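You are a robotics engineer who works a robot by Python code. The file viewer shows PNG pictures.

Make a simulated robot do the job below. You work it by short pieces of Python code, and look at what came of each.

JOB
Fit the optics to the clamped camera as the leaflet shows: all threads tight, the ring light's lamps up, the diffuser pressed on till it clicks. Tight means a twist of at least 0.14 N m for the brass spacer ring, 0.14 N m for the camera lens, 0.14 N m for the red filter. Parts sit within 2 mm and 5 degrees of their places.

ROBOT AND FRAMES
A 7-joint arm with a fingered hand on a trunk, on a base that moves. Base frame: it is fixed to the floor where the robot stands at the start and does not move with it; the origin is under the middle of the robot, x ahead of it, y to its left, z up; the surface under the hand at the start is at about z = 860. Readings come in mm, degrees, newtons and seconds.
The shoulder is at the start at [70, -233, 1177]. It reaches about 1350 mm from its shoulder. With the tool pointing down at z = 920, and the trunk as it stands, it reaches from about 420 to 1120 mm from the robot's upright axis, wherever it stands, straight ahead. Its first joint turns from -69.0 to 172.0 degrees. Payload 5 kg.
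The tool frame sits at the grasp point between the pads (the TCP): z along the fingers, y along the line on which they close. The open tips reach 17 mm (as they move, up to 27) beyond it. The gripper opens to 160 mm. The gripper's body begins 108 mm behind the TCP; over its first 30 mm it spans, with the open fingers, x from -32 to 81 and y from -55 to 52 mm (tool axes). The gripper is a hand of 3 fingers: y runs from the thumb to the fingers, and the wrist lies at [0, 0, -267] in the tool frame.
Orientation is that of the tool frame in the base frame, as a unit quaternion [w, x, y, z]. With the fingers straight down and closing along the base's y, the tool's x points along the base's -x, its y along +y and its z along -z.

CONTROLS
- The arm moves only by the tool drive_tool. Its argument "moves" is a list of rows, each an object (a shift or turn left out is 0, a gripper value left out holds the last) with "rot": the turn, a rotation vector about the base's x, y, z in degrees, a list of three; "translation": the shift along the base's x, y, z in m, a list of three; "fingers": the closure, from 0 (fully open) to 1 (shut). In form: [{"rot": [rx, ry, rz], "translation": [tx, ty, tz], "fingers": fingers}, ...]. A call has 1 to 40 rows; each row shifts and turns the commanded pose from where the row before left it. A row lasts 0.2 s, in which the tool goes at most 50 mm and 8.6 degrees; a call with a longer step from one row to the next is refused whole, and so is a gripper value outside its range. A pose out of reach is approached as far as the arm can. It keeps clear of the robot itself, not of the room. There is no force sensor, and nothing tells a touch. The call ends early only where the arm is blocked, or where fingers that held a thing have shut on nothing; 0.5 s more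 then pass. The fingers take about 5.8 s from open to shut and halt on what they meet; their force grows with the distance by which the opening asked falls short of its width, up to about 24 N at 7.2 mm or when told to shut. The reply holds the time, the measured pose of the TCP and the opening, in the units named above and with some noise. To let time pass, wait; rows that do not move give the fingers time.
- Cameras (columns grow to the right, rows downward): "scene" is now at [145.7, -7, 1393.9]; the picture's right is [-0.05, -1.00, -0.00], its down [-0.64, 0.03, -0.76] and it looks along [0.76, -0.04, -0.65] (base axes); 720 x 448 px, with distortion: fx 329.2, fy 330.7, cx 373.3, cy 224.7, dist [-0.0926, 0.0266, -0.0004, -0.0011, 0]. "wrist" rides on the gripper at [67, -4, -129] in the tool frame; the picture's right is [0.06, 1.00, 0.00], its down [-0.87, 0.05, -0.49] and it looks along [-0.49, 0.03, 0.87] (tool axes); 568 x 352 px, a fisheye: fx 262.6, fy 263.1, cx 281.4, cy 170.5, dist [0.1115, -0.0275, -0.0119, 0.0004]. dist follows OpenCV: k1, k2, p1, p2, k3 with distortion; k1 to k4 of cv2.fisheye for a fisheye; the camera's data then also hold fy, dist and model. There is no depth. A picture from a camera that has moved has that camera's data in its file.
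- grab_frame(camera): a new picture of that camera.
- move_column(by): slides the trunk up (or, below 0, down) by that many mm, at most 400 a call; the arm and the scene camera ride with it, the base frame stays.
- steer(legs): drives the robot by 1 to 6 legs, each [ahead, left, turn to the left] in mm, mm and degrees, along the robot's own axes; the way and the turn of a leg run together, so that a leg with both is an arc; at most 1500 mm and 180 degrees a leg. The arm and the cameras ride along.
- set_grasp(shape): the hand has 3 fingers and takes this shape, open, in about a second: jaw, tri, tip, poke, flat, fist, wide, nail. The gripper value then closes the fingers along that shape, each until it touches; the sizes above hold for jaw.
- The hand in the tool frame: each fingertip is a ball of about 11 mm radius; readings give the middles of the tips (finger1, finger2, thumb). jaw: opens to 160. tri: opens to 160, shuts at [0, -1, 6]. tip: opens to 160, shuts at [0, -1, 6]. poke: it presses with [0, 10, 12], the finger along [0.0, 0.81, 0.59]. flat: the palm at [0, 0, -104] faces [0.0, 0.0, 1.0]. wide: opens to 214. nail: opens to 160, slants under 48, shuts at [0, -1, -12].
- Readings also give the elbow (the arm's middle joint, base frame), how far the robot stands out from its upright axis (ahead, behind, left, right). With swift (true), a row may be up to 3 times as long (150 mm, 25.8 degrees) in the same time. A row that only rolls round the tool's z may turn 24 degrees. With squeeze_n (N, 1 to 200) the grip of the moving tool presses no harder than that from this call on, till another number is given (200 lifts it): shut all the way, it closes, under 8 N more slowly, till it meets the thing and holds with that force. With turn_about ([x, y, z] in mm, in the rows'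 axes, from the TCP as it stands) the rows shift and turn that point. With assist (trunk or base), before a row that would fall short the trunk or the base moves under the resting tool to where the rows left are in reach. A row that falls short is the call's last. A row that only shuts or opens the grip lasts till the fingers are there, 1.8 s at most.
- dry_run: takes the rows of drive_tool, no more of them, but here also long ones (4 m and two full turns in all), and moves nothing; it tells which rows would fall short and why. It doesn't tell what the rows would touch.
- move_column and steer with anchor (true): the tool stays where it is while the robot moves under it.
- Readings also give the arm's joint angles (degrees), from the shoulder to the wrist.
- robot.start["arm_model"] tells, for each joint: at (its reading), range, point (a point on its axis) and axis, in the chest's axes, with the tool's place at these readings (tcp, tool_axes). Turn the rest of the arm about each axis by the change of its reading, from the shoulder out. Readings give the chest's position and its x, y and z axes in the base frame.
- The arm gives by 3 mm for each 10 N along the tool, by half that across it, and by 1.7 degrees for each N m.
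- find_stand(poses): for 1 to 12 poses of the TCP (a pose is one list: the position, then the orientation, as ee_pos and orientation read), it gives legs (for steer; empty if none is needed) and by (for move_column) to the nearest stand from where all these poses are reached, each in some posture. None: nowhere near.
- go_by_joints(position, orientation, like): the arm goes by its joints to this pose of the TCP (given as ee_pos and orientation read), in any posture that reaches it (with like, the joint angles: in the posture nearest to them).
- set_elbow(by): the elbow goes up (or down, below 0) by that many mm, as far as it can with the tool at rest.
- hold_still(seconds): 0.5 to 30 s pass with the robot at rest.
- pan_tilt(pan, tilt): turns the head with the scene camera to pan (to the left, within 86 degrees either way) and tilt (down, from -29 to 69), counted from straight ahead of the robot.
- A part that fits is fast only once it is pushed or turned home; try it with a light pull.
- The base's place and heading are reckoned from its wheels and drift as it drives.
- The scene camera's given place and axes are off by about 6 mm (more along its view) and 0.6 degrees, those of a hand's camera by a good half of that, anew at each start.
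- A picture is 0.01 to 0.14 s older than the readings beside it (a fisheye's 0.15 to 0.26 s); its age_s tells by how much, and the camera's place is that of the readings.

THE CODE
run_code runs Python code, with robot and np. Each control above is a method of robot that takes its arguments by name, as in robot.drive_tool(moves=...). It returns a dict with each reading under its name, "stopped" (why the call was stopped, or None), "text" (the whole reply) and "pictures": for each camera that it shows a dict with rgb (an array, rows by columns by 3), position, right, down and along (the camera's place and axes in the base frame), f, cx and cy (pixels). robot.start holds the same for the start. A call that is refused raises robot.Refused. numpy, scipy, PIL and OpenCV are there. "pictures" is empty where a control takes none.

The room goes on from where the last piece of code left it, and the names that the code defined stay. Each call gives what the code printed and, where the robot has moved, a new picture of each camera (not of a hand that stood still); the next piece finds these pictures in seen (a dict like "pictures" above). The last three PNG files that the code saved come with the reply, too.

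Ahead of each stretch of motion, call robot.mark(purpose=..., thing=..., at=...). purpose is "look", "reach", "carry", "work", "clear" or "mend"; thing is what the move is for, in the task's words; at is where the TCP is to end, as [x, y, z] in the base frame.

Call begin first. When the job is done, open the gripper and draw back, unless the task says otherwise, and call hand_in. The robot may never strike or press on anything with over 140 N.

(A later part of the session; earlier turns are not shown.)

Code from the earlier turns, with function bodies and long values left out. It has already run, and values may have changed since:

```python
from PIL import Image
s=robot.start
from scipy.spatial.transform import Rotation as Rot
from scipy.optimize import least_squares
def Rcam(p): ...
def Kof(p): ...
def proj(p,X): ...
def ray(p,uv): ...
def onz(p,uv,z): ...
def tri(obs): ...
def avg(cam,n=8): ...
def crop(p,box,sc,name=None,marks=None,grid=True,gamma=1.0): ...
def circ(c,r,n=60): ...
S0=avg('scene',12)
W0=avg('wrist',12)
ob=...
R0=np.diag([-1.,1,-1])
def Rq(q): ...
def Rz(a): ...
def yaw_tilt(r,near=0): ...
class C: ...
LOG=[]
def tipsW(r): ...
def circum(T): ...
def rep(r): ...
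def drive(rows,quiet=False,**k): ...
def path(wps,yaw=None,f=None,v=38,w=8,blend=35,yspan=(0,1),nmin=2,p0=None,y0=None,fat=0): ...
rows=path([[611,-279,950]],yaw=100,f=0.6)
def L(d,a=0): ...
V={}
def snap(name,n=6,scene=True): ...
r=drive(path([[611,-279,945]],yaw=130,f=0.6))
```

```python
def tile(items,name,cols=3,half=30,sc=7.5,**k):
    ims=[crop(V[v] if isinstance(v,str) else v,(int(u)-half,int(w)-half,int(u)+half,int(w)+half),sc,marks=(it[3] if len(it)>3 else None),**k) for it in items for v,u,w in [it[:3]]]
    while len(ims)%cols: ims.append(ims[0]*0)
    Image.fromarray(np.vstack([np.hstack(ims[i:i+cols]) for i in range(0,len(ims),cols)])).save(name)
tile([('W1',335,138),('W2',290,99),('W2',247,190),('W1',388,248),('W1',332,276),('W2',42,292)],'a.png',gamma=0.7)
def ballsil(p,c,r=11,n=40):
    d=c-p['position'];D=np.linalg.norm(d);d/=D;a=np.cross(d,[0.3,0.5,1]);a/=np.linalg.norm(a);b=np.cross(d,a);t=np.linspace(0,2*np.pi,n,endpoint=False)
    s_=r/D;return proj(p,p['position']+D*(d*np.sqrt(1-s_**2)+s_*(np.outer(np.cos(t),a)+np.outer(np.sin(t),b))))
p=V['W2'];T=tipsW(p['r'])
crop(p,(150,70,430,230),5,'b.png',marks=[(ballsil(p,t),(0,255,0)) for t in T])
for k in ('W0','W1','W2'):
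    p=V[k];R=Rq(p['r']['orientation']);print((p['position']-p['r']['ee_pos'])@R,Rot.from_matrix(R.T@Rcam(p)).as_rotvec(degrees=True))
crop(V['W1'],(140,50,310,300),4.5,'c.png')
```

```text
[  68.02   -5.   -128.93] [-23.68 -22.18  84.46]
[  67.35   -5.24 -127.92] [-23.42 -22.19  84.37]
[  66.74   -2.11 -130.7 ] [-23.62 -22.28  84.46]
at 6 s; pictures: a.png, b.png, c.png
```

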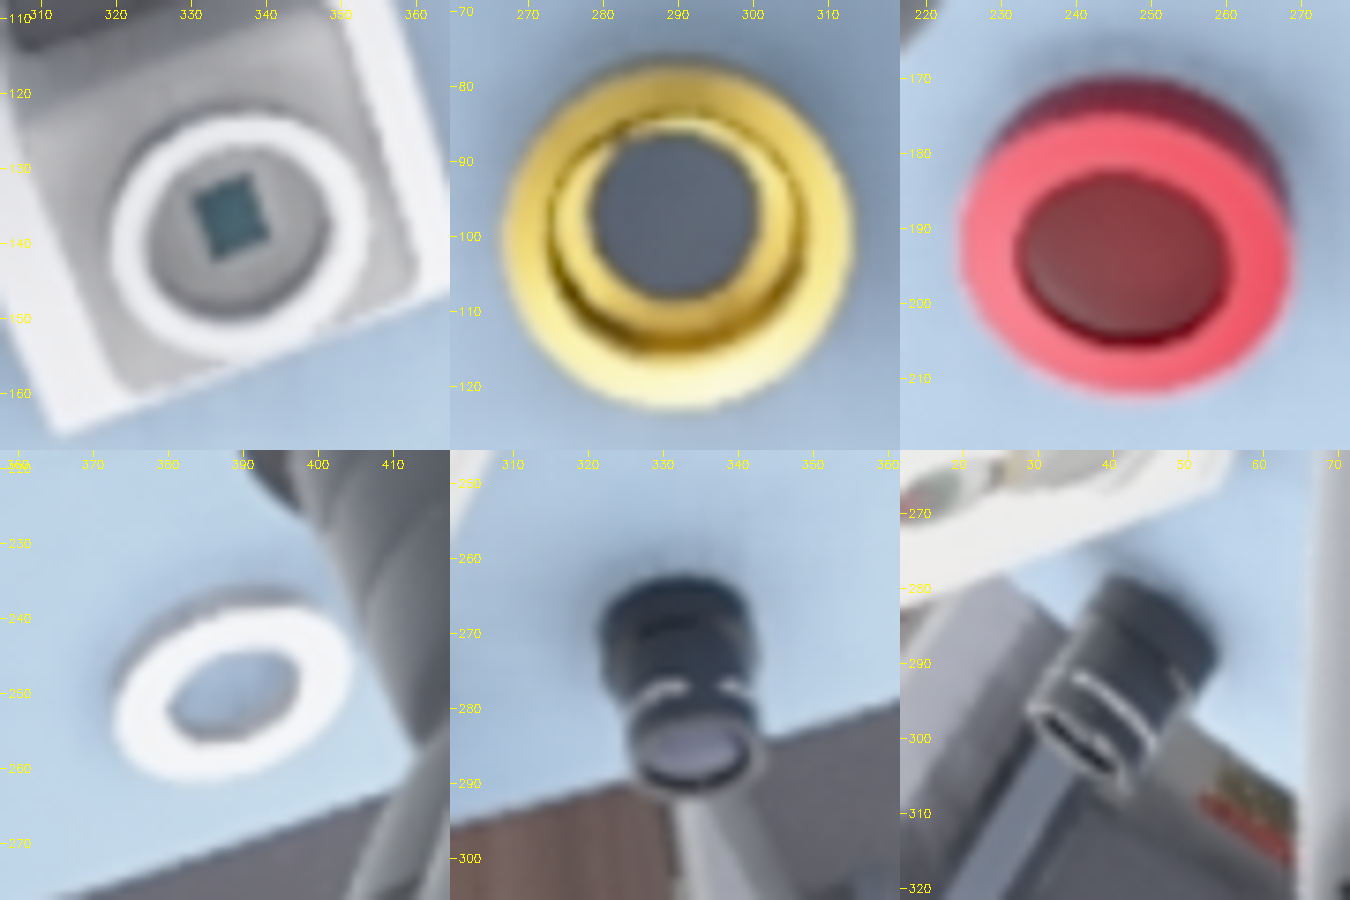

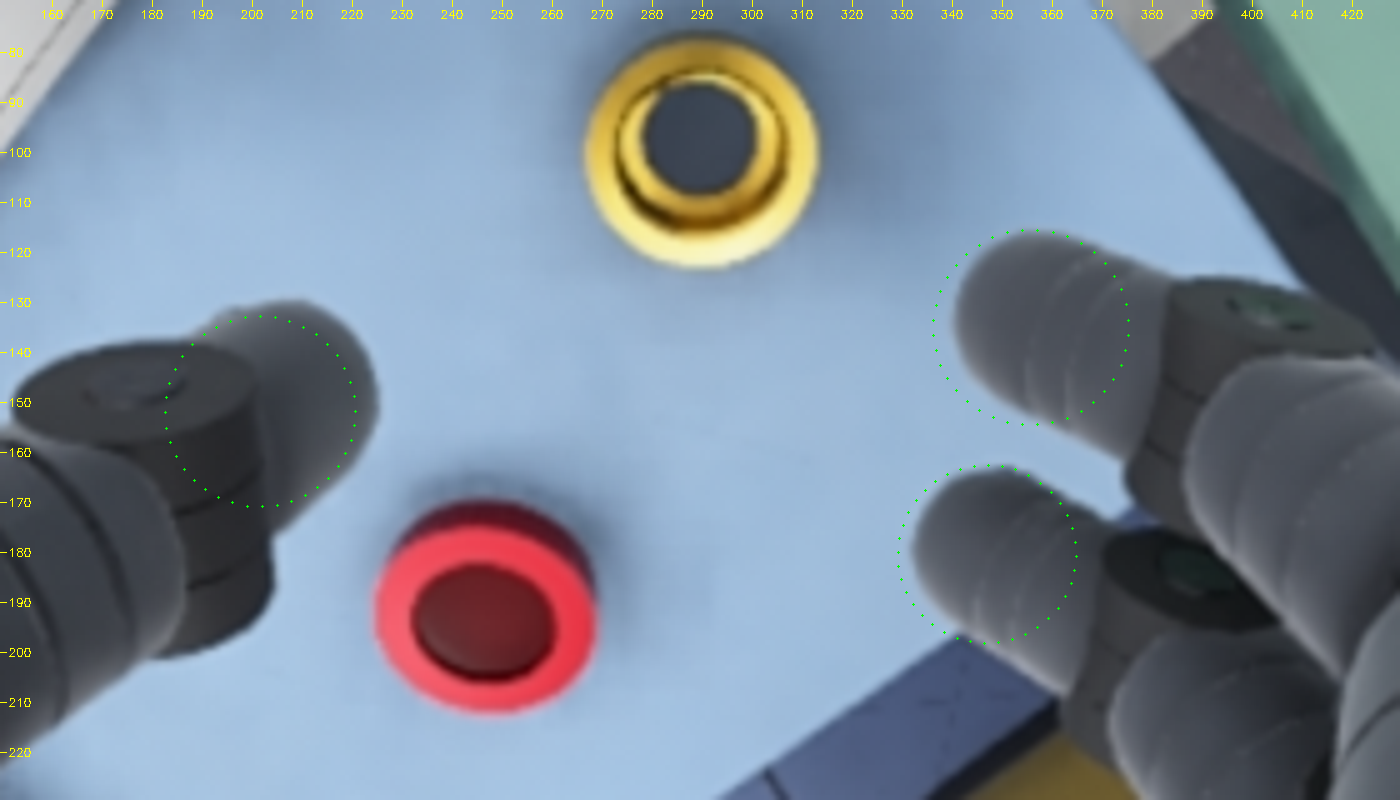

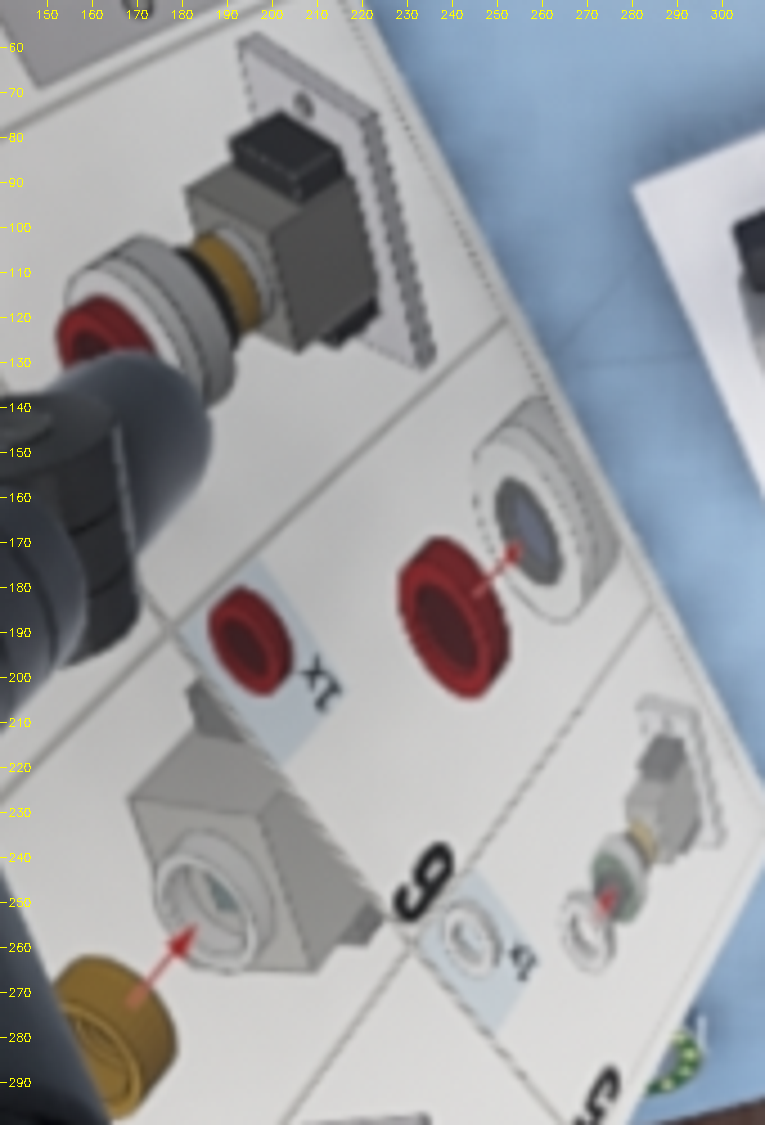

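```python
print(r['pictures'].keys())
for c in r['pictures']: print(c,r['pictures'][c]['position'],seen[c]['position'])
for i in range(3):
    g=robot.grab_frame(camera='wrist')['pictures']['wrist'];print(g['position'],g['along']*100,g['right']*100,g['age_s'])
h=robot.hold_still(seconds=0.5);rep(h);print(h['text'])
g=robot.grab_frame(camera='wrist')['pictures']['wrist'];print(g['position'],g['along']*100,g['right']*100,g['age_s'])
print([x for x in dir(robot) if not x.startswith('_')])
```

```text
dict_keys([])
[ 655.8 -327.4 1077.6] [-33.92  35.74 -87.01] [-72.48 -68.9   -0.05] 0.175
[ 655.8 -327.4 1077.6] [-33.92  35.74 -87.01] [-72.48 -68.9   -0.05] 0.175
[ 655.8 -327.4 1077.6] [-33.92  35.74 -87.01] [-72.48 -68.9   -0.05] 0.175
t=6.4 stop=None pos=[611.1, -277.9, 947.0] err=[0.1 1.1 2. ] yaw=129.95 (err -0.05) tilt=[-0.05 -0.1 ] w=64.4
   tips=[[15.2, 43.0, 5.6], [-15.0, 43.4, 5.9], [0.0, -44.5, 4.3]] q=[133.3, 46.3, -129.3, 127.0, -68.7, 19.2, -55.8]
time_s: 6.4
ee_pos: [611.1, -277.9, 947.0]
orientation: [0.001, 0.906, -0.423, 0.0]
gripper_width: 64.4
shape: jaw
fingertips: [[15.2, 43.0, 5.6], [-15.0, 43.4, 5.9], [0.0, -44.5, 4.3]]
joint angles: [133.3, 46.3, -129.3, 127.0, -68.7, 19.2, -55.8]
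elbow: [383.2, -621.0, 1440.4]
trunk travel left (down, up): [-567.0, 373.0]
robot x, y, heading: [0.4, 1.4, 0.0]
stands out: [687.0, 280.0, 280.0, 722.0]
chest position: [5.1, -5.2, 1176.8]
chest axes: [[1.0, -0.0001, -0.0037], [0.0001, 1.0, 0.0044], [0.0037, -0.0044, 1.0]]
head pan, tilt: [-2.8, 39.9]
[ 655.7 -327.6 1077.7] [-33.87  35.74 -87.04] [-72.58 -68.79  -0.01] 0.185
['Refused', 'start']
at 6 s; pictures: scene, wrist
```

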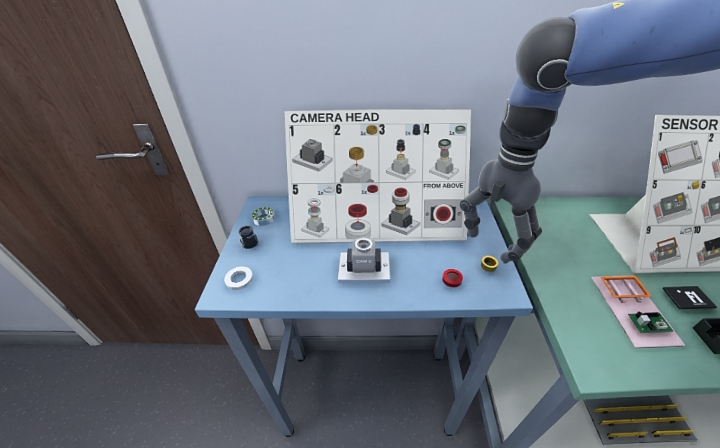

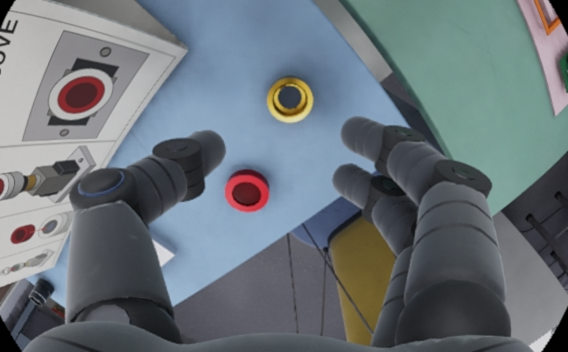

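```python
from scipy.ndimage import map_coordinates, gaussian_filter1d
def sample(p,uv):
    a=p['rgb'];return np.stack([map_coordinates(a[...,c].astype(float),[uv[...,1],uv[...,0]],order=3,mode='nearest') for c in range(3)],-1)
def edges(p,c,r,win=2.0,n=72,keep=None,wts=None,sign=0):
    c=np.asarray(c,float);U=proj(p,circ(c,r,n));Tn=np.roll(U,-1,0)-np.roll(U,1,0);N=np.c_[Tn[:,1],-Tn[:,0]];N/=np.linalg.norm(N,axis=1)[:,None]
    c2=proj(p,c)[0];N*=np.sign(((U-c2)*N).sum(1))[:,None]
    t=np.arange(-win-.5,win+.51,.1);P=U[:,None]+t[None,:,None]*N[:,None];I=sample(p,P)
    G=gaussian_filter1d(I,4,axis=1,order=1,mode='nearest')*10
    g=np.linalg.norm(G,axis=2) if wts is None else (G@np.asarray(wts,float))*(sign if sign else 1)
    if wts is not None and not sign: g=abs(g)
    j=g[:,5:-5].argmax(1)+5;E=P[np.arange(n),j];st=g[np.arange(n),j]
    ok=(j>5)&(j<len(t)-6)&(st>4)&(E[:,1]>1)&(E[:,0]>1)&(E[:,1]<p['rgb'].shape[0]-2)
    if keep is not None:
        ang=np.degrees(np.arctan2(U[:,1]-c2[1],U[:,0]-c2[0]))%360  # image angle: 0 right, 90 down
        ok&=np.any([((ang-a)%360)<=(b-a) for a,b in keep],0)
    return E[ok]
def fitc(p,uv,z,r,fixr=False,wins=(2.5,1.5,1.0),**k):
    c=onz(p,uv,z)[0]
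    for win in wins:
        E=edges(p,c,r,win,**k);P=onz(p,E,z)[:,:2]
        sc=np.linalg.norm(c-p['position'])/p['f']
        f=lambda x:np.linalg.norm(P-x[:2],axis=1)-(r if fixr else x[2])
        o=least_squares(f,[c[0],c[1],r],loss='cauchy',f_scale=0.25*sc);c=np.r_[o.x[:2],z]
        if not fixr:r=o.x[2]
    return dict(c=c,r=r,E=E,uv=proj(p,c)[0],rms=np.median(abs(o.fun))/sc,ang=r/np.linalg.norm(c-p['position']))
OBS={}
def ob(name,v,uv,z,r,**k):
    F=fitc(V[v],uv,z,r,**k);OBS[(name,v)]=F;print(name,v,F['c'],round(F['r'],2),F['uv'],round(F['rms'],2),len(F['E']))
    return (v,F['uv'][0],F['uv'][1],[(F['E'],(255,0,255)),(proj(V[v],circ(F['c'],F['r'],40)),(0,255,0))])
g=[1,1,1]
it=[ob('cam','W0',(202.1,22),935,17.8,wts=g,sign=-1),ob('cam','W1',(336,139),935,17.8,wts=g,sign=-1),ob('cam','S0',(364.2,243.3),935,17.8,wts=g,sign=-1),ob('cam','S2',(363,243.3),935,17.8,wts=g,sign=-1),
ob('camI','W0',(202.1,22),935,12.7,wts=g,sign=1),ob('camI','W1',(336,139),935,12.7,wts=g,sign=1),
ob('sp','W0',(62.8,28.5),880,17,wts=[1,0,-1],sign=-1,keep=[(80,280)],fixr=True),ob('sp','W2',(290,100),880,17,wts=[1,0,-1],sign=-1),ob('sp','S0',(490.3,261.2),880,17,wts=[1,0,0],sign=-1),
ob('fil','W2',(246.5,193),875,21,wts=[1,-1,0],sign=-1),ob('fil','W0',(104,1),875,21,wts=[1,-1,0],sign=-1,fixr=True),ob('fil','S0',(453.5,276),875,21,wts=[1,-.6,0],sign=-1),
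ob('dif','W0',(395.3,28.8),868,30,wts=[1,0,0],sign=-1),ob('dif','W1',(388.5,250),868,30,wts=[1,0,0],sign=-1),ob('dif','S0',(238.5,276),868,30,wts=[1,0,0],sign=-1),ob('dif','S2',(237.5,276),868,30,wts=[1,0,0],sign=-1)]
tile(it,'a.png',cols=4,half=26,sc=6)
tile([('W1',280,90),('W1',343,65),('W1',367,145),('W1',313,165),('W1',313,233),('W2',174,254),('W2',187,50),('W2',54,266),('W0',179,49),('W0',249,53),('W0',324,87),('W0',84,74),('S0',339,279),('S0',391,279),('S0',390,252),('S0',342,252),('S0',292,242),('S0',467,239),('S0',286,110),('W0',330,294)],'b.png',cols=5,half=11,sc=12)
```

```text
cam W0 [625.45 -16.31 935.  ] 17.62 [202.11  21.75] 0.09 72
cam W1 [628.02 -17.47 935.  ] 17.81 [336.61 139.45] 0.1 71
cam S0 [630.93 -12.26 935.  ] 17.74 [364.35 243.37] 0.12 72
cam S2 [630.87 -12.05 935.  ] 17.67 [363.16 243.34] 0.12 72
camI W0 [625.72 -15.76 935.  ] 12.94 [202.54  21.96] 0.09 72
camI W1 [628.17 -18.12 935.  ] 12.96 [336.25 138.98] 0.11 72
sp W0 [ 611.34 -285.03  880.  ] 17 [63.1  28.54] 0.08 41
sp W2 [ 615.92 -294.74  880.  ] 17.69 [289.92 101.09] 0.1 72
sp S0 [ 617.99 -283.96  880.  ] 17.55 [490.69 261.35] 0.13 72
fil W2 [ 582.99 -202.77  875.  ] 21.23 [246.31 194.38] 0.11 72
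fil W0 [ 578.52 -196.52  875.  ] 21 [104.59   0.85] 0.14 36
fil S0 [ 586.92 -195.24  875.  ] 21.79 [453.59 275.8 ] 0.14 72
dif W0 [611.28 255.86 868.  ] 29.43 [395.67  29.02] 0.09 72
dif W1 [613.41 255.39 868.  ] 29.7 [388.82 250.47] 0.11 72
dif S0 [614.3  256.55 868.  ] 29.09 [238.64 276.02] 0.11 72
dif S2 [614.29 256.73 868.  ] 29.08 [237.81 276.16] 0.11 72
at 6 s; pictures: a.png, b.png
```

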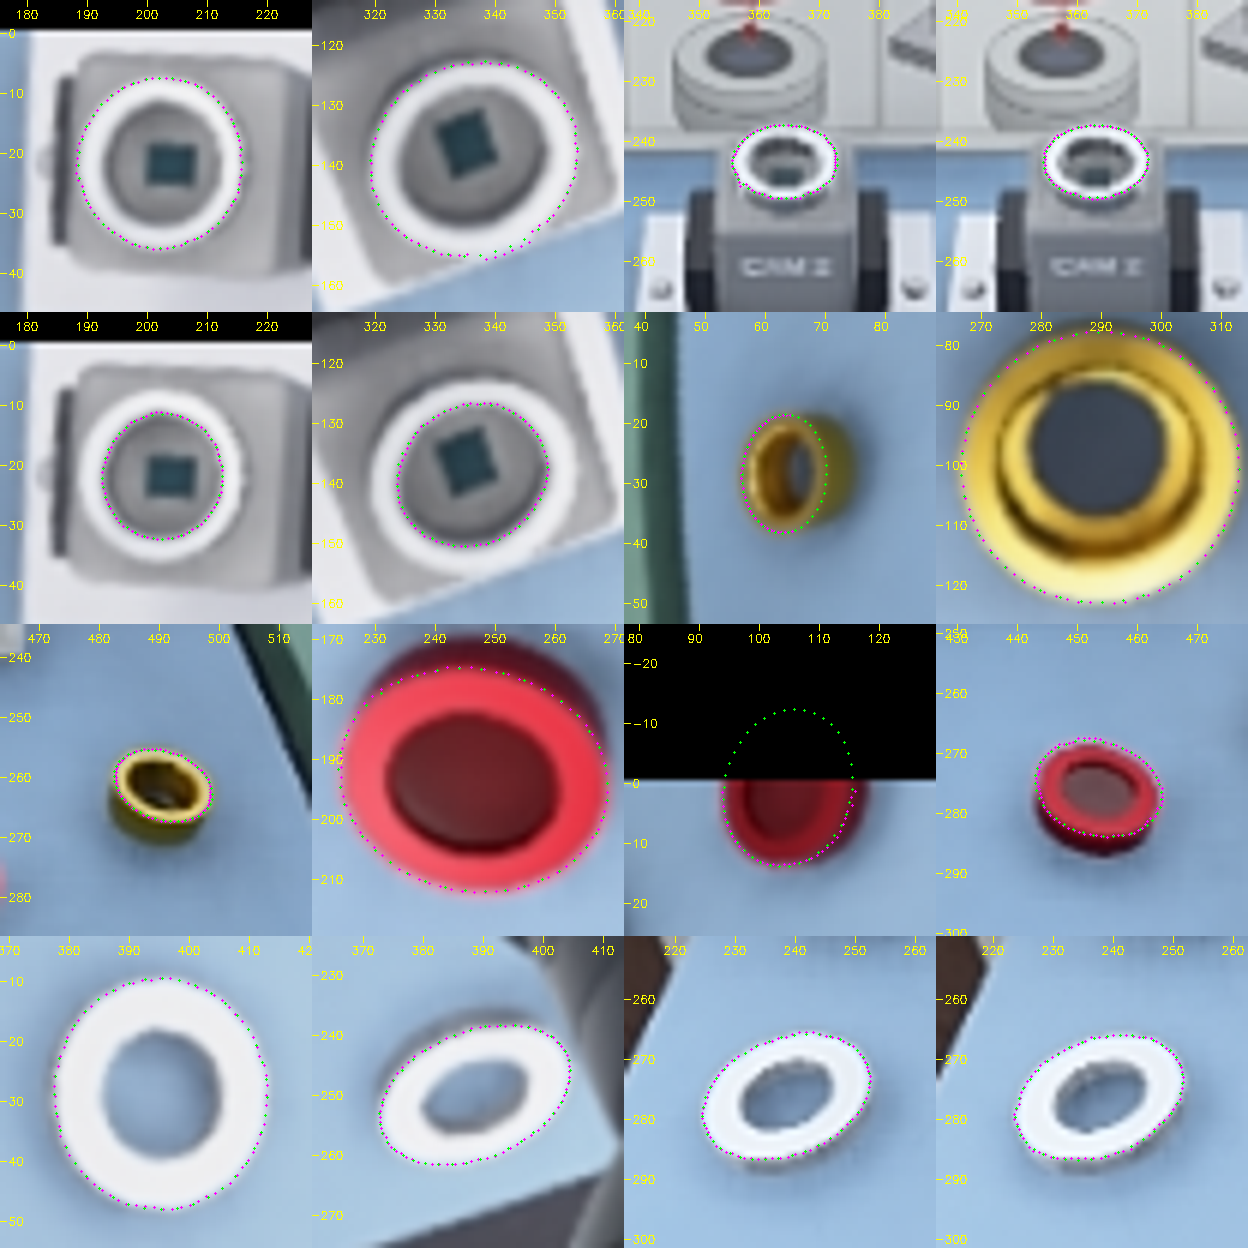

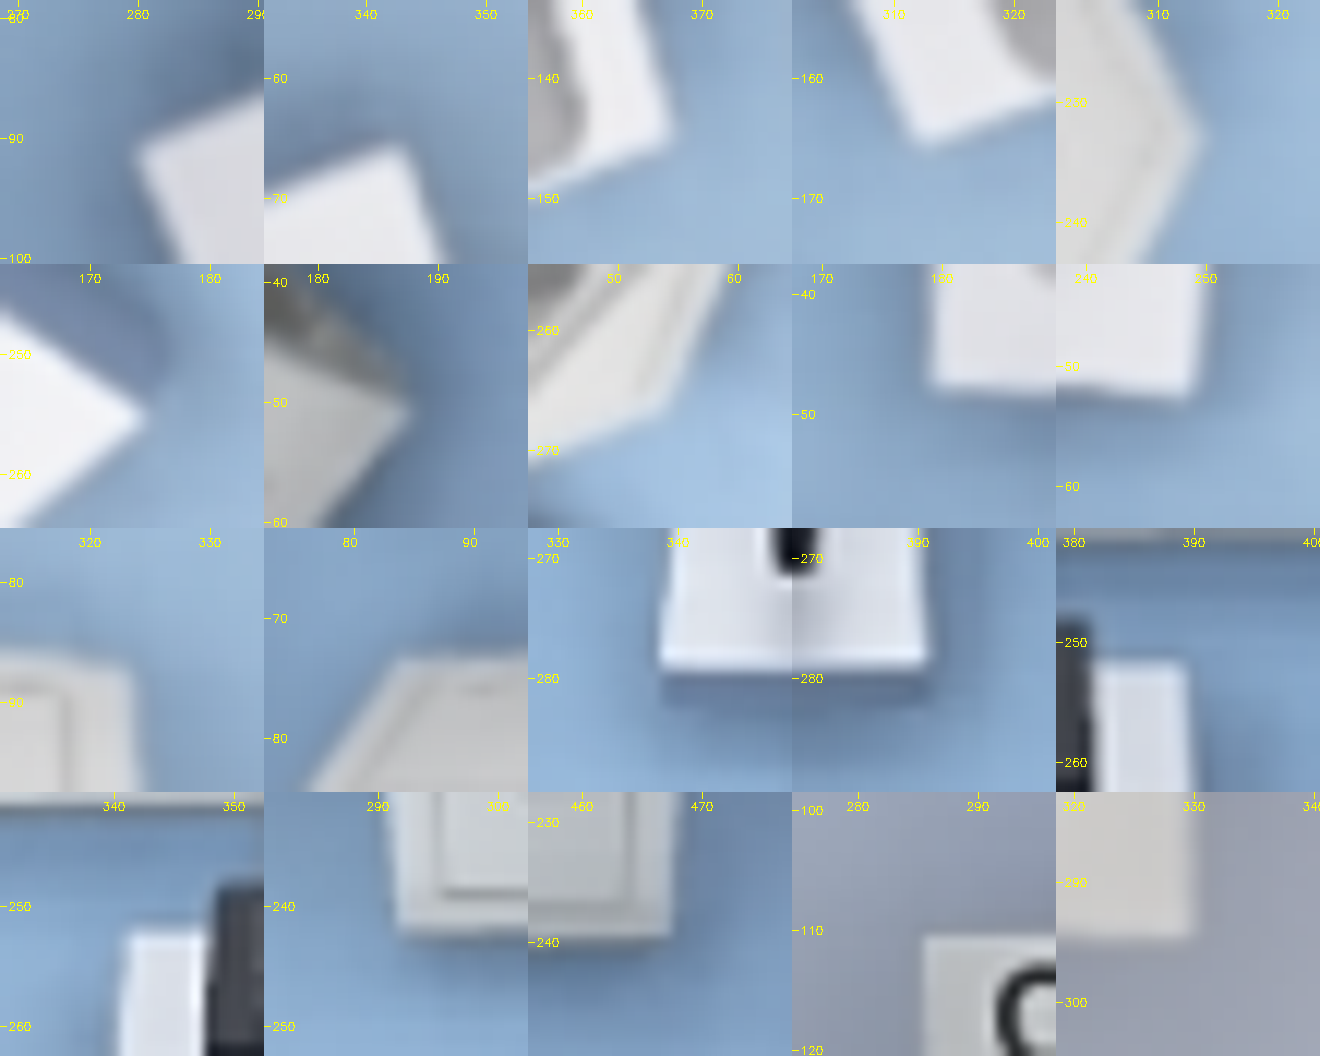

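```python
PT={('pFR','W1'):(279.6,91.0),('pNR','W1'):(343.1,65.4),('pNL','W1'):(367.75,145.7),('pFL','W1'):(312.2,166.0),('lfBL','W1'):(313.75,232.75),
('pNR','W2'):(174.8,255.25),('lfBR','W2'):(187.9,50.75),('lfBL','W2'):(54.2,266.75),
('pFR','W0'):(178.8,48.0),('pFL','W0'):(248.9,52.9),('lfBL','W0'):(323.5,86.9),('lfBR','W0'):(83.7,73.4),('lfTL','W0'):(330,294.7),
('pNL','S0'):(338.4,279.25),('pNR','S0'):(390.9,279),('pFR','S0'):(389.25,251.6),('pFL','S0'):(340.9,252),('lfBL','S0'):(291.7,242.3),('lfBR','S0'):(467.4,239.6),('lfTL','S0'):(285.3,110.4)}
for k,F in OBS.items():
    if k[0]!='camI': PT[k]=tuple(F['uv'])
TC=np.array([67.4,-4.1,-129.2]);RC=Rot.from_rotvec([-23.57,-22.22,84.43],degrees=True).as_matrix()
def corr(p,d,mode='cam',e=None):
    q=dict(p);R=Rcam(p);pos=p['position']
    if mode=='ee' and p['model']=='fisheye':
        Rt=R@RC.T;pos=np.array(p['r']['ee_pos'])+Rt@TC
    pos=pos+R@d[:3];R=R@Rot.from_rotvec(d[3:6],degrees=True).as_matrix()
    if e is not None: pos=pos+e[:3];R=Rot.from_rotvec(e[3:],degrees=True).as_matrix()@R
    q['position']=pos;q['right'],q['down'],q['along']=R.T
    if len(d)>6: q['f']=p['f']*(1+d[6]/100);q['fy']=p['fy']*(1+d[6]/100)
    return q
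def BA(mode,sp=0.2,sr=0.04,sf=0.01,show=True):
    names=sorted({k[0] for k in PT});views=sorted({k[1] for k in PT})
    X0=[tri([(V[v],uv) for (n,v),uv in PT.items() if n==m])[0] for m in names]
    def un(x): return x[:7],x[7:14],x[14:14+6*len(views)].reshape(-1,6),x[14+6*len(views):].reshape(-1,3)
    def f(x,det=False):
        dw,ds,e,X=un(x);res=[];D={}
        for i,v in enumerate(views):
            q=corr(V[v],dw if v[0]=='W' else ds,mode,e[i]);ks=[k for k in PT if k[1]==v]
            d=proj(q,X[[names.index(k[0]) for k in ks]])-np.array([PT[k] for k in ks]);res.append(d.ravel()/0.25);D.update(zip(ks,d))
        if det: return D
        return np.concatenate(res+[dw/[2.5,2.5,3.5,.3,.3,.3,sf],ds/[4,4,7,.5,.5,.5,sf],(e/[sp,sp,sp,sr,sr,sr]).ravel()])
    o=least_squares(f,np.r_[np.zeros(14+6*len(views)),np.ravel(X0)]);dw,ds,e,X=un(o.x);sd=un(np.sqrt(np.diag(np.linalg.inv(o.jac.T@o.jac))))
    print(mode,sp,sr,sf,'chi2',2*o.cost,'dof',len(o.fun)-len(o.x),'\n dw',dw,sd[0],'\n ds',ds)
    if show:
        for n,x,d in zip(names,X,sd[3]): print('  ',n,x,d)
        for v,x in zip(views,e): print('  ',v,x)
        print({k:v for k,v in f(o.x,True).items() if abs(v).max()>.45})
    return dw,ds,dict(zip(names,X)),dict(zip(views,e))
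b1=BA('cam');b2=BA('ee');b3=BA('cam',1.5,.2);b4=BA('cam',sf=1)
```

```text
cam 0.2 0.04 0.01 chi2 31.74376798522651 dof 35 
 dw [ 0.13  0.5   0.88 -0.09 -0.06 -0.51 -0.  ] [0.85 1.43 2.52 0.13 0.11 0.16 0.01] 
 ds [ 0.51  1.5  -6.56  0.06  0.47  0.4  -0.  ]
   cam [628.18 -17.78 936.14] [0.68 0.68 2.97]
   dif [612.26 251.66 870.65] [1.31 1.37 3.27]
   fil [ 582.08 -201.26  874.07] [0.79 0.71 3.02]
   lfBL [715.64 152.27 866.15] [0.97 1.03 3.3 ]
   lfBR [ 700.52 -265.95  864.88] [0.54 0.55 3.21]
   lfTL [ 862.09  145.57 1127.14] [3.54 1.32 4.05]
   pFL [670.55  34.54 872.12] [0.74 0.74 3.2 ]
   pFR [665.09 -74.11 872.33] [0.6  0.56 3.2 ]
   pNL [592.22  39.43 871.02] [0.94 0.93 3.12]
   pNR [586.04 -69.8  871.61] [0.79 0.76 3.07]
   sp [ 615.24 -292.94  876.41] [0.81 0.7  3.11]
   S0 [-0.01  0.02 -0.01  0.01  0.    0.  ]
   S2 [ 0.01 -0.02  0.01 -0.01 -0.   -0.01]
   W0 [ 0.13 -0.07  0.1  -0.05 -0.03  0.  ]
   W1 [-0.23  0.01  0.04  0.01  0.04  0.02]
   W2 [ 0.11  0.07 -0.13 -0.01 -0.01 -0.02]
{}
ee 0.2 0.04 0.01 chi2 23.28995580271016 dof 35 
 dw [-0.92  0.92  1.07 -0.15 -0.13 -0.77 -0.  ] [0.85 1.43 2.52 0.14 0.11 0.16 0.01] 
 ds [ 1.6   0.56 -2.95  0.19  0.37  0.21 -0.  ]
   cam [629.54 -18.06 938.47] [0.68 0.68 2.96]
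   dif [613.03 249.62 872.97] [1.3  1.36 3.26]
   fil [ 585.09 -201.03  876.28] [0.79 0.7  3.02]
   lfBL [716.16 151.27 868.62] [0.96 1.02 3.29]
   lfBR [ 702.03 -264.57  868.24] [0.54 0.55 3.2 ]
   lfTL [ 861.44  145.47 1128.38] [3.51 1.32 4.03]
   pFL [671.7   34.02 874.87] [0.74 0.74 3.19]
   pFR [666.63 -74.07 875.12] [0.6  0.56 3.2 ]
   pNL [593.72  38.61 873.58] [0.93 0.93 3.11]
   pNR [588.09 -69.99 873.34] [0.78 0.76 3.07]
   sp [ 618.36 -291.47  879.47] [0.81 0.7  3.1 ]
   S0 [-0.01  0.02 -0.01  0.01  0.01  0.  ]
   S2 [ 0.01 -0.02  0.01 -0.01 -0.01 -0.01]
   W0 [ 0.01  0.09 -0.01  0.03  0.    0.01]
   W1 [ 0.06 -0.13 -0.08 -0.03 -0.01  0.  ]
   W2 [-0.07  0.04  0.09  0.02  0.01 -0.  ]
{}
cam 1.5 0.2 0.01 chi2 14.747928008745806 dof 35 
 dw [-0.49  1.03  1.63 -0.06 -0.17 -0.38 -0.  ] [1.47 1.71 2.69 0.19 0.17 0.22 0.01] 
 ds [ 1.02  0.12 -3.08  0.07  0.44  0.31 -0.  ]
   cam [629.14 -18.66 937.41] [1.5  1.42 3.45]
   dif [613.8  249.71 871.58] [2.24 2.83 4.01]
   fil [ 583.29 -201.06  876.13] [1.69 1.55 3.6 ]
   lfBL [716.6  150.61 867.15] [1.84 2.23 4.06]
   lfBR [ 700.04 -265.26  867.65] [1.44 1.64 3.83]
   lfTL [ 863.49  144.28 1126.66] [4.53 2.4  4.33]
   pFL [671.42  33.35 873.57] [1.58 1.64 3.87]
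   pFR [665.74 -74.78 874.15] [1.44 1.34 3.85]
   pNL [593.48  38.25 872.52] [1.81 1.73 3.76]
   pNR [587.29 -70.35 872.97] [1.68 1.44 3.68]
   sp [ 615.98 -291.7   879.25] [1.66 1.8  3.68]
   S0 [-0.02  0.12 -0.12  0.02 -0.   -0.06]
   S2 [-0.1  -0.26  0.19 -0.02 -0.01 -0.02]
   W0 [ 0.91 -0.03  0.26 -0.13  0.01  0.05]
   W1 [-0.87 -0.62  0.24  0.04 -0.02  0.07]
   W2 [ 0.09  0.78 -0.58  0.01 -0.01 -0.02]
{}
cam 0.2 0.04 1 chi2 24.60438518394539 dof 35 
 dw [-0.47  1.31  2.51 -0.13  0.15 -0.43 -0.94] [0.89 1.47 2.69 0.14 0.14 0.16 0.36] 
 ds [ 1.07 -0.09 -4.96 -0.01  0.38  0.53 -0.64]
   cam [628.18 -17.09 937.18] [0.68 0.73 3.01]
   dif [611.54 253.08 873.11] [1.34 1.46 3.4 ]
   fil [ 581.37 -201.    874.95] [0.83 0.71 3.06]
   lfBL [715.65 153.71 867.48] [0.97 1.16 3.35]
   lfBR [ 699.77 -265.74  865.8 ] [0.6  0.56 3.24]
   lfTL [ 860.06  145.24 1130.24] [3.67 1.35 4.23]
   pFL [670.37  35.51 873.14] [0.74 0.83 3.24]
   pFR [664.91 -73.46 873.07] [0.61 0.62 3.23]
   pNL [591.7   40.31 872.41] [0.96 0.99 3.18]
   pNR [585.51 -69.19 872.5 ] [0.81 0.79 3.11]
   sp [ 614.54 -292.69  877.48] [0.86 0.72 3.14]
   S0 [-0.01  0.02 -0.01  0.01  0.01  0.  ]
   S2 [ 0.01 -0.02  0.01 -0.01 -0.01 -0.  ]
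   W0 [ 0.1  -0.05  0.06 -0.03 -0.02  0.01]
   W1 [-0.16 -0.01  0.04  0.01  0.03  0.  ]
   W2 [ 0.07  0.06 -0.11 -0.01 -0.01 -0.01]
{}
at 6 s; pictures: none, as the robot has not moved
```

```python
def edges2(p,c2,rp,a0,a1,win=2,step=5,wts=[1,1,1],sign=1):
    a=np.radians(np.arange(a0,a1,step));N=np.c_[np.cos(a),np.sin(a)];U=np.array(c2)+rp*N
    t=np.arange(-win-.5,win+.51,.1);P=U[:,None]+t[None,:,None]*N[:,None];I=sample(p,P)
    G=gaussian_filter1d(I,4,axis=1,order=1,mode='nearest')*10;g=G@np.array(wts,float)*sign
    j=g[:,5:-5].argmax(1)+5;n=len(a);ok=(j>5)&(j<len(t)-6)&(g[np.arange(n),j]>15)
    return P[np.arange(n),j][ok]
FE={('W2',0):edges2(V['W2'],(358.5,133.5),18,115,285,3),('W2',1):edges2(V['W2'],(348.5,179),16.3,125,295,3),('W2',2):edges2(V['W2'],(206,149),19.5,-95,45,3),
('W1',0):edges2(V['W1'],(395.5,136),16.5,125,295,3),('W1',1):edges2(V['W1'],(383,181),15.5,135,300,3),('W1',2):edges2(V['W1'],(168,146),18.5,-60,40,3),
('W0',0):edges2(V['W0'],(431,139),15.5,140,300,3)}
def toolcam(d):
    p=dict(W0);p['position']=TC;p['right'],p['down'],p['along']=RC.T;return corr(p,d)
q=toolcam(np.zeros(6));it=[]
for (v,i),E in FE.items():
    t=np.array(V[v]['r']['fingertips'][i]);D=np.linalg.norm(t-TC)
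    if len(E)<8: print(v,i,len(E));continue
    rr=ray(q,E);o=least_squares(lambda x:np.arccos(rr@ray(q,x[:2])[0])*D-x[2],np.r_[proj(q,t)[0],10],loss='cauchy',f_scale=.15)
    c=TC+ray(q,o.x[:2])[0]*D
    print(v,i,o.x,proj(q,t)[0],t,c-t,np.median(abs(o.fun)));it.append((v,o.x[0],o.x[1],[(E,(255,0,255)),(ballsil(q,c,o.x[2]),(0,255,0))]))
tile(it+[('W0',431,139),('W0',134,145)],'a.png',cols=3,half=28,sc=6)
```

```text
W2 0 [357.93 133.51   9.88] [359.38 137.73] [15.2 43.   5.6] [ 2.04 -0.95  1.1 ] 0.04245189469008981
W2 1 [348.42 179.38   9.95] [350.2  183.01] [-15.   43.4   5.9] [ 1.7  -1.16  1.42] 0.08678506641748296
W2 2 [205.49 149.26  11.3 ] [204.35 154.44] [  0.  -44.5   4.3] [2.64 0.5  1.45] 0.07757263242514778
W1 0 [395.99 136.62   9.97] [394.93 141.16] [14.3 65.7  7.1] [2.58 0.34 0.8 ] 0.06361901160176497
W1 1 [383.07 180.64   9.63] [384.45 183.3 ] [-14.5  66.3   6.7] [ 1.21 -0.87  1.17] 0.05371570701104744
W1 2 [167.83 146.95  11.1 ] [166.75 150.62] [  0.8 -67.9   5.4] [1.88 0.5  1.15] 0.0634248219020952
W0 0 [431.37 140.55   9.16] [430.45 143.34] [15.  89.8  7.1] [1.7  0.32 0.42] 0.04799058095023323
at 6 s; pictures: a.png
```

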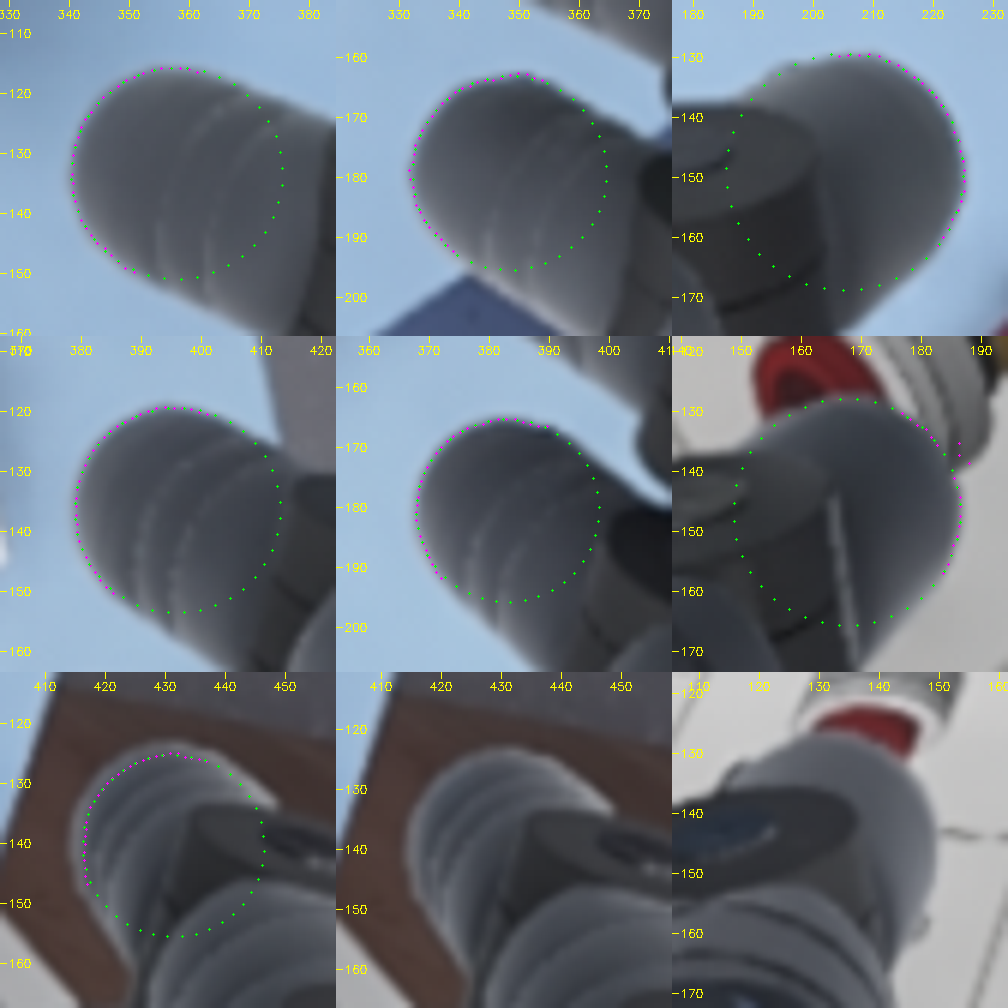

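```python
TIP=[([15,43.2,5.8],(357.93,133.51)),([-15,43.2,5.8],(348.42,179.38)),([0,-44.4,4.6],(205.49,149.26)),([14.5,66,6.8],(395.99,136.62)),([-14.5,66.3,6.7],(383.07,180.64)),([0.4,-67.9,5.2],(167.83,146.95))]
ZP={}
def toolpose(p,mode):
    Rc=Rcam(p)@RC.T
    if mode=='cam': return p['position']-Rc@TC,Rc
    if mode=='ee': return np.array(p['r']['ee_pos']),Rc
    return np.array(p['r']['ee_pos']),Rq(p['r']['orientation'])
def corr(p,d,mode='cam',e=None):
    q=dict(p);R=Rcam(p);pos=p['position']
    if mode!='cam' and p['model']=='fisheye':
        t,Rt=toolpose(p,mode);pos=t+Rt@TC;R=Rt@RC
    pos=pos+R@d[:3];R=R@Rot.from_rotvec(d[3:6],degrees=True).as_matrix()
    if e is not None: pos=pos+e[:3];R=Rot.from_rotvec(e[3:],degrees=True).as_matrix()@R
    q['position']=pos;q['right'],q['down'],q['along']=R.T
    if len(d)>6: q['f']=p['f']*(1+d[6]/100);q['fy']=p['fy']*(1+d[6]/100)
    return q
def BA(mode,sp=0.2,sr=0.04,sf=0.01,show=True):
    names=sorted({k[0] for k in PT});views=sorted({k[1] for k in PT})
    X0=[tri([(V[v],uv) for (n,v),uv in PT.items() if n==m])[0] for m in names]
    def un(x): return x[:7],x[7:14],x[14:14+6*len(views)].reshape(-1,6),x[14+6*len(views):].reshape(-1,3)
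    def f(x,det=False):
        dw,ds,e,X=un(x);res=[];D={}
        for i,v in enumerate(views):
            q=corr(V[v],dw if v[0]=='W' else ds,mode,e[i]);ks=[k for k in PT if k[1]==v]
            d=proj(q,X[[names.index(k[0]) for k in ks]])-np.array([PT[k] for k in ks]);res.append(d.ravel()/0.25);D.update(zip(ks,d))
        d=proj(toolcam(dw),[t[0] for t in TIP])-np.array([t[1] for t in TIP]);res.append(d.ravel()/1.2);D['tips']=d.mean(0)
        pz=np.array([X[names.index(n),2] for n in('pFL','pFR','pNL','pNR')]);res.append((pz-pz.mean())/0.1)
        res.append(np.array([(X[names.index(n),2]-z)/sg for n,(z,sg) in ZP.items()]))
        if det: return D
        return np.concatenate(res+[dw/[2.5,2.5,3.5,.3,.3,.3,sf],ds/[4,4,7,.5,.5,.5,sf],(e/[sp,sp,sp,sr,sr,sr]).ravel()])
    o=least_squares(f,np.r_[np.zeros(14+6*len(views)),np.ravel(X0)]);dw,ds,e,X=un(o.x);sd=un(np.sqrt(np.diag(np.linalg.inv(o.jac.T@o.jac))))
    print(mode,sp,sr,sf,'chi2',2*o.cost,'dof',len(o.fun)-len(o.x),'\n dw',dw,sd[0],'\n ds',ds)
    if show:
        for n,x,d in zip(names,X,sd[3]):
            if n[:2]!='lf' and n not in('pFL','pFR','pNL'): print('  ',n,x,d)
        if show>1:
            for v,x in zip(views,e): print('  ',v,x)
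        print({k:v for k,v in f(o.x,True).items() if abs(v).max()>.45})
    return dw,ds,dict(zip(names,X)),dict(zip(views,e))
for m,a,b in [('cam',.2,.04),('ee',.2,.04),('ee2',.25,.08),('ee',1,.15)]:
    B=BA(m,a,b);q=toolcam(B[0]);zt=947-B[2]['sp'][2];X=onz(q,PT[('sp','W2')],zt)[0];print('   sp in tool',X,np.array(h['ee_pos'])+Rz(130)@R0@X)
```

```text
cam 0.2 0.04 0.01 chi2 40.2994433162729 dof 51 
 dw [ 0.35  2.39 -1.44 -0.06 -0.08 -0.39 -0.  ] [0.44 0.43 0.74 0.12 0.1  0.11 0.01] 
 ds [-0.11 -0.75 -8.63  0.03  0.48  0.49 -0.  ]
   cam [628.22 -17.26 938.68] [0.4  0.49 1.01]
   dif [612.8  252.54 873.15] [0.93 0.97 1.31]
   fil [ 581.65 -200.76  876.51] [0.48 0.53 1.09]
   pNR [585.89 -69.28 874.2 ] [0.47 0.56 1.09]
   sp [ 614.66 -292.64  878.68] [0.52 0.41 1.28]
{}
   sp in tool [14.81  5.3  68.32] [ 616.56 -292.66  878.68]
ee 0.2 0.04 0.01 chi2 40.12442852715742 dof 51 
 dw [ 0.42  2.55 -1.29 -0.05 -0.15 -0.68 -0.  ] [0.44 0.43 0.74 0.12 0.1  0.11 0.01] 
 ds [ 0.88 -1.06 -7.62  0.08  0.36  0.26 -0.  ]
   cam [628.63 -17.01 939.55] [0.4  0.49 1.01]
   dif [612.4  252.21 873.48] [0.92 0.97 1.31]
   fil [ 583.56 -200.84  877.12] [0.48 0.53 1.08]
   pNR [586.8  -69.42 874.77] [0.47 0.56 1.09]
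   sp [ 616.91 -292.    880.01] [0.52 0.41 1.27]
{}
   sp in tool [14.97  4.82 66.99] [ 617.03 -292.47  880.01]
ee2 0.25 0.08 0.01 chi2 38.46406772818683 dof 51 
 dw [ 0.44  2.52 -1.15 -0.06 -0.12 -0.61 -0.  ] [0.46 0.45 0.75 0.12 0.11 0.13 0.01] 
 ds [ 0.8  -0.81 -7.85  0.08  0.35  0.29 -0.  ]
   cam [628.59 -16.85 939.23] [0.46 0.54 1.05]
   dif [612.47 252.57 873.36] [1.03 1.05 1.4 ]
   fil [ 583.3  -200.62  876.93] [0.54 0.59 1.15]
   pNR [586.63 -69.2  874.52] [0.53 0.62 1.14]
   sp [ 616.61 -291.84  879.75] [0.58 0.48 1.35]
{}
   sp in tool [14.87  5.   67.25] [ 616.83 -292.51  879.75]
ee 1 0.15 0.01 chi2 24.981886273182067 dof 51 
 dw [ 0.58  2.41 -0.95 -0.09 -0.15 -0.43 -0.  ] [0.53 0.52 0.8  0.16 0.14 0.16 0.01] 
 ds [ 0.67 -0.95 -7.55  0.05  0.36  0.35 -0.  ]
   cam [628.82 -16.84 938.81] [0.8  0.87 1.44]
   dif [613.28 252.98 872.82] [1.39 1.75 1.9 ]
   fil [ 582.93 -200.27  876.81] [0.91 0.92 1.6 ]
   pNR [586.76 -69.08 874.2 ] [0.88 0.92 1.62]
   sp [ 615.94 -291.5   879.67] [0.97 0.98 1.77]
{}
   sp in tool [14.8   5.23 67.33] [ 616.61 -292.6   879.67]
at 6 s; pictures: none, as the robot has not moved
```

```python
def ytool(a): return Rz(a)@np.array([0,1.,0])
def xtool(a): return Rz(a)@np.array([-1.,0,0])
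err=np.array([0.1,1.2,2.0])
tg=np.array([616.7,-292.5,883.5])-2.35*ytool(130)
robot.mark(purpose='reach',thing='brass spacer ring',at=tg.tolist())
r=drive(path([tg-err+[0,0,28],tg-err],f=0.71,v=18,blend=15));snap('3')
crop(V['W3'],(170,70,400,240),5.5,'a.png')
crop(V['S3'],(440,210,540,300),9,'b.png')
p=V['W3'];R=Rq(p['r']['orientation']);print((p['position']-p['r']['ee_pos'])@R)
```

```text
t=8.0 stop=None pos=[616.0, -290.8, 881.7] err=[-2.4   1.39  0.2 ] yaw=129.95 (err -0.05) tilt=[-0.05 -0.1 ] w=46.3
   tips=[[15.3, 33.5, 5.6], [-14.8, 32.4, 6.0], [0.2, -35.1, 4.5]] q=[125.7, 48.3, -128.4, 126.1, -68.6, 12.3, -57.7]
[  68.82   -3.   -130.55]
at 8 s; pictures: scene, wrist, a.png, b.png
```

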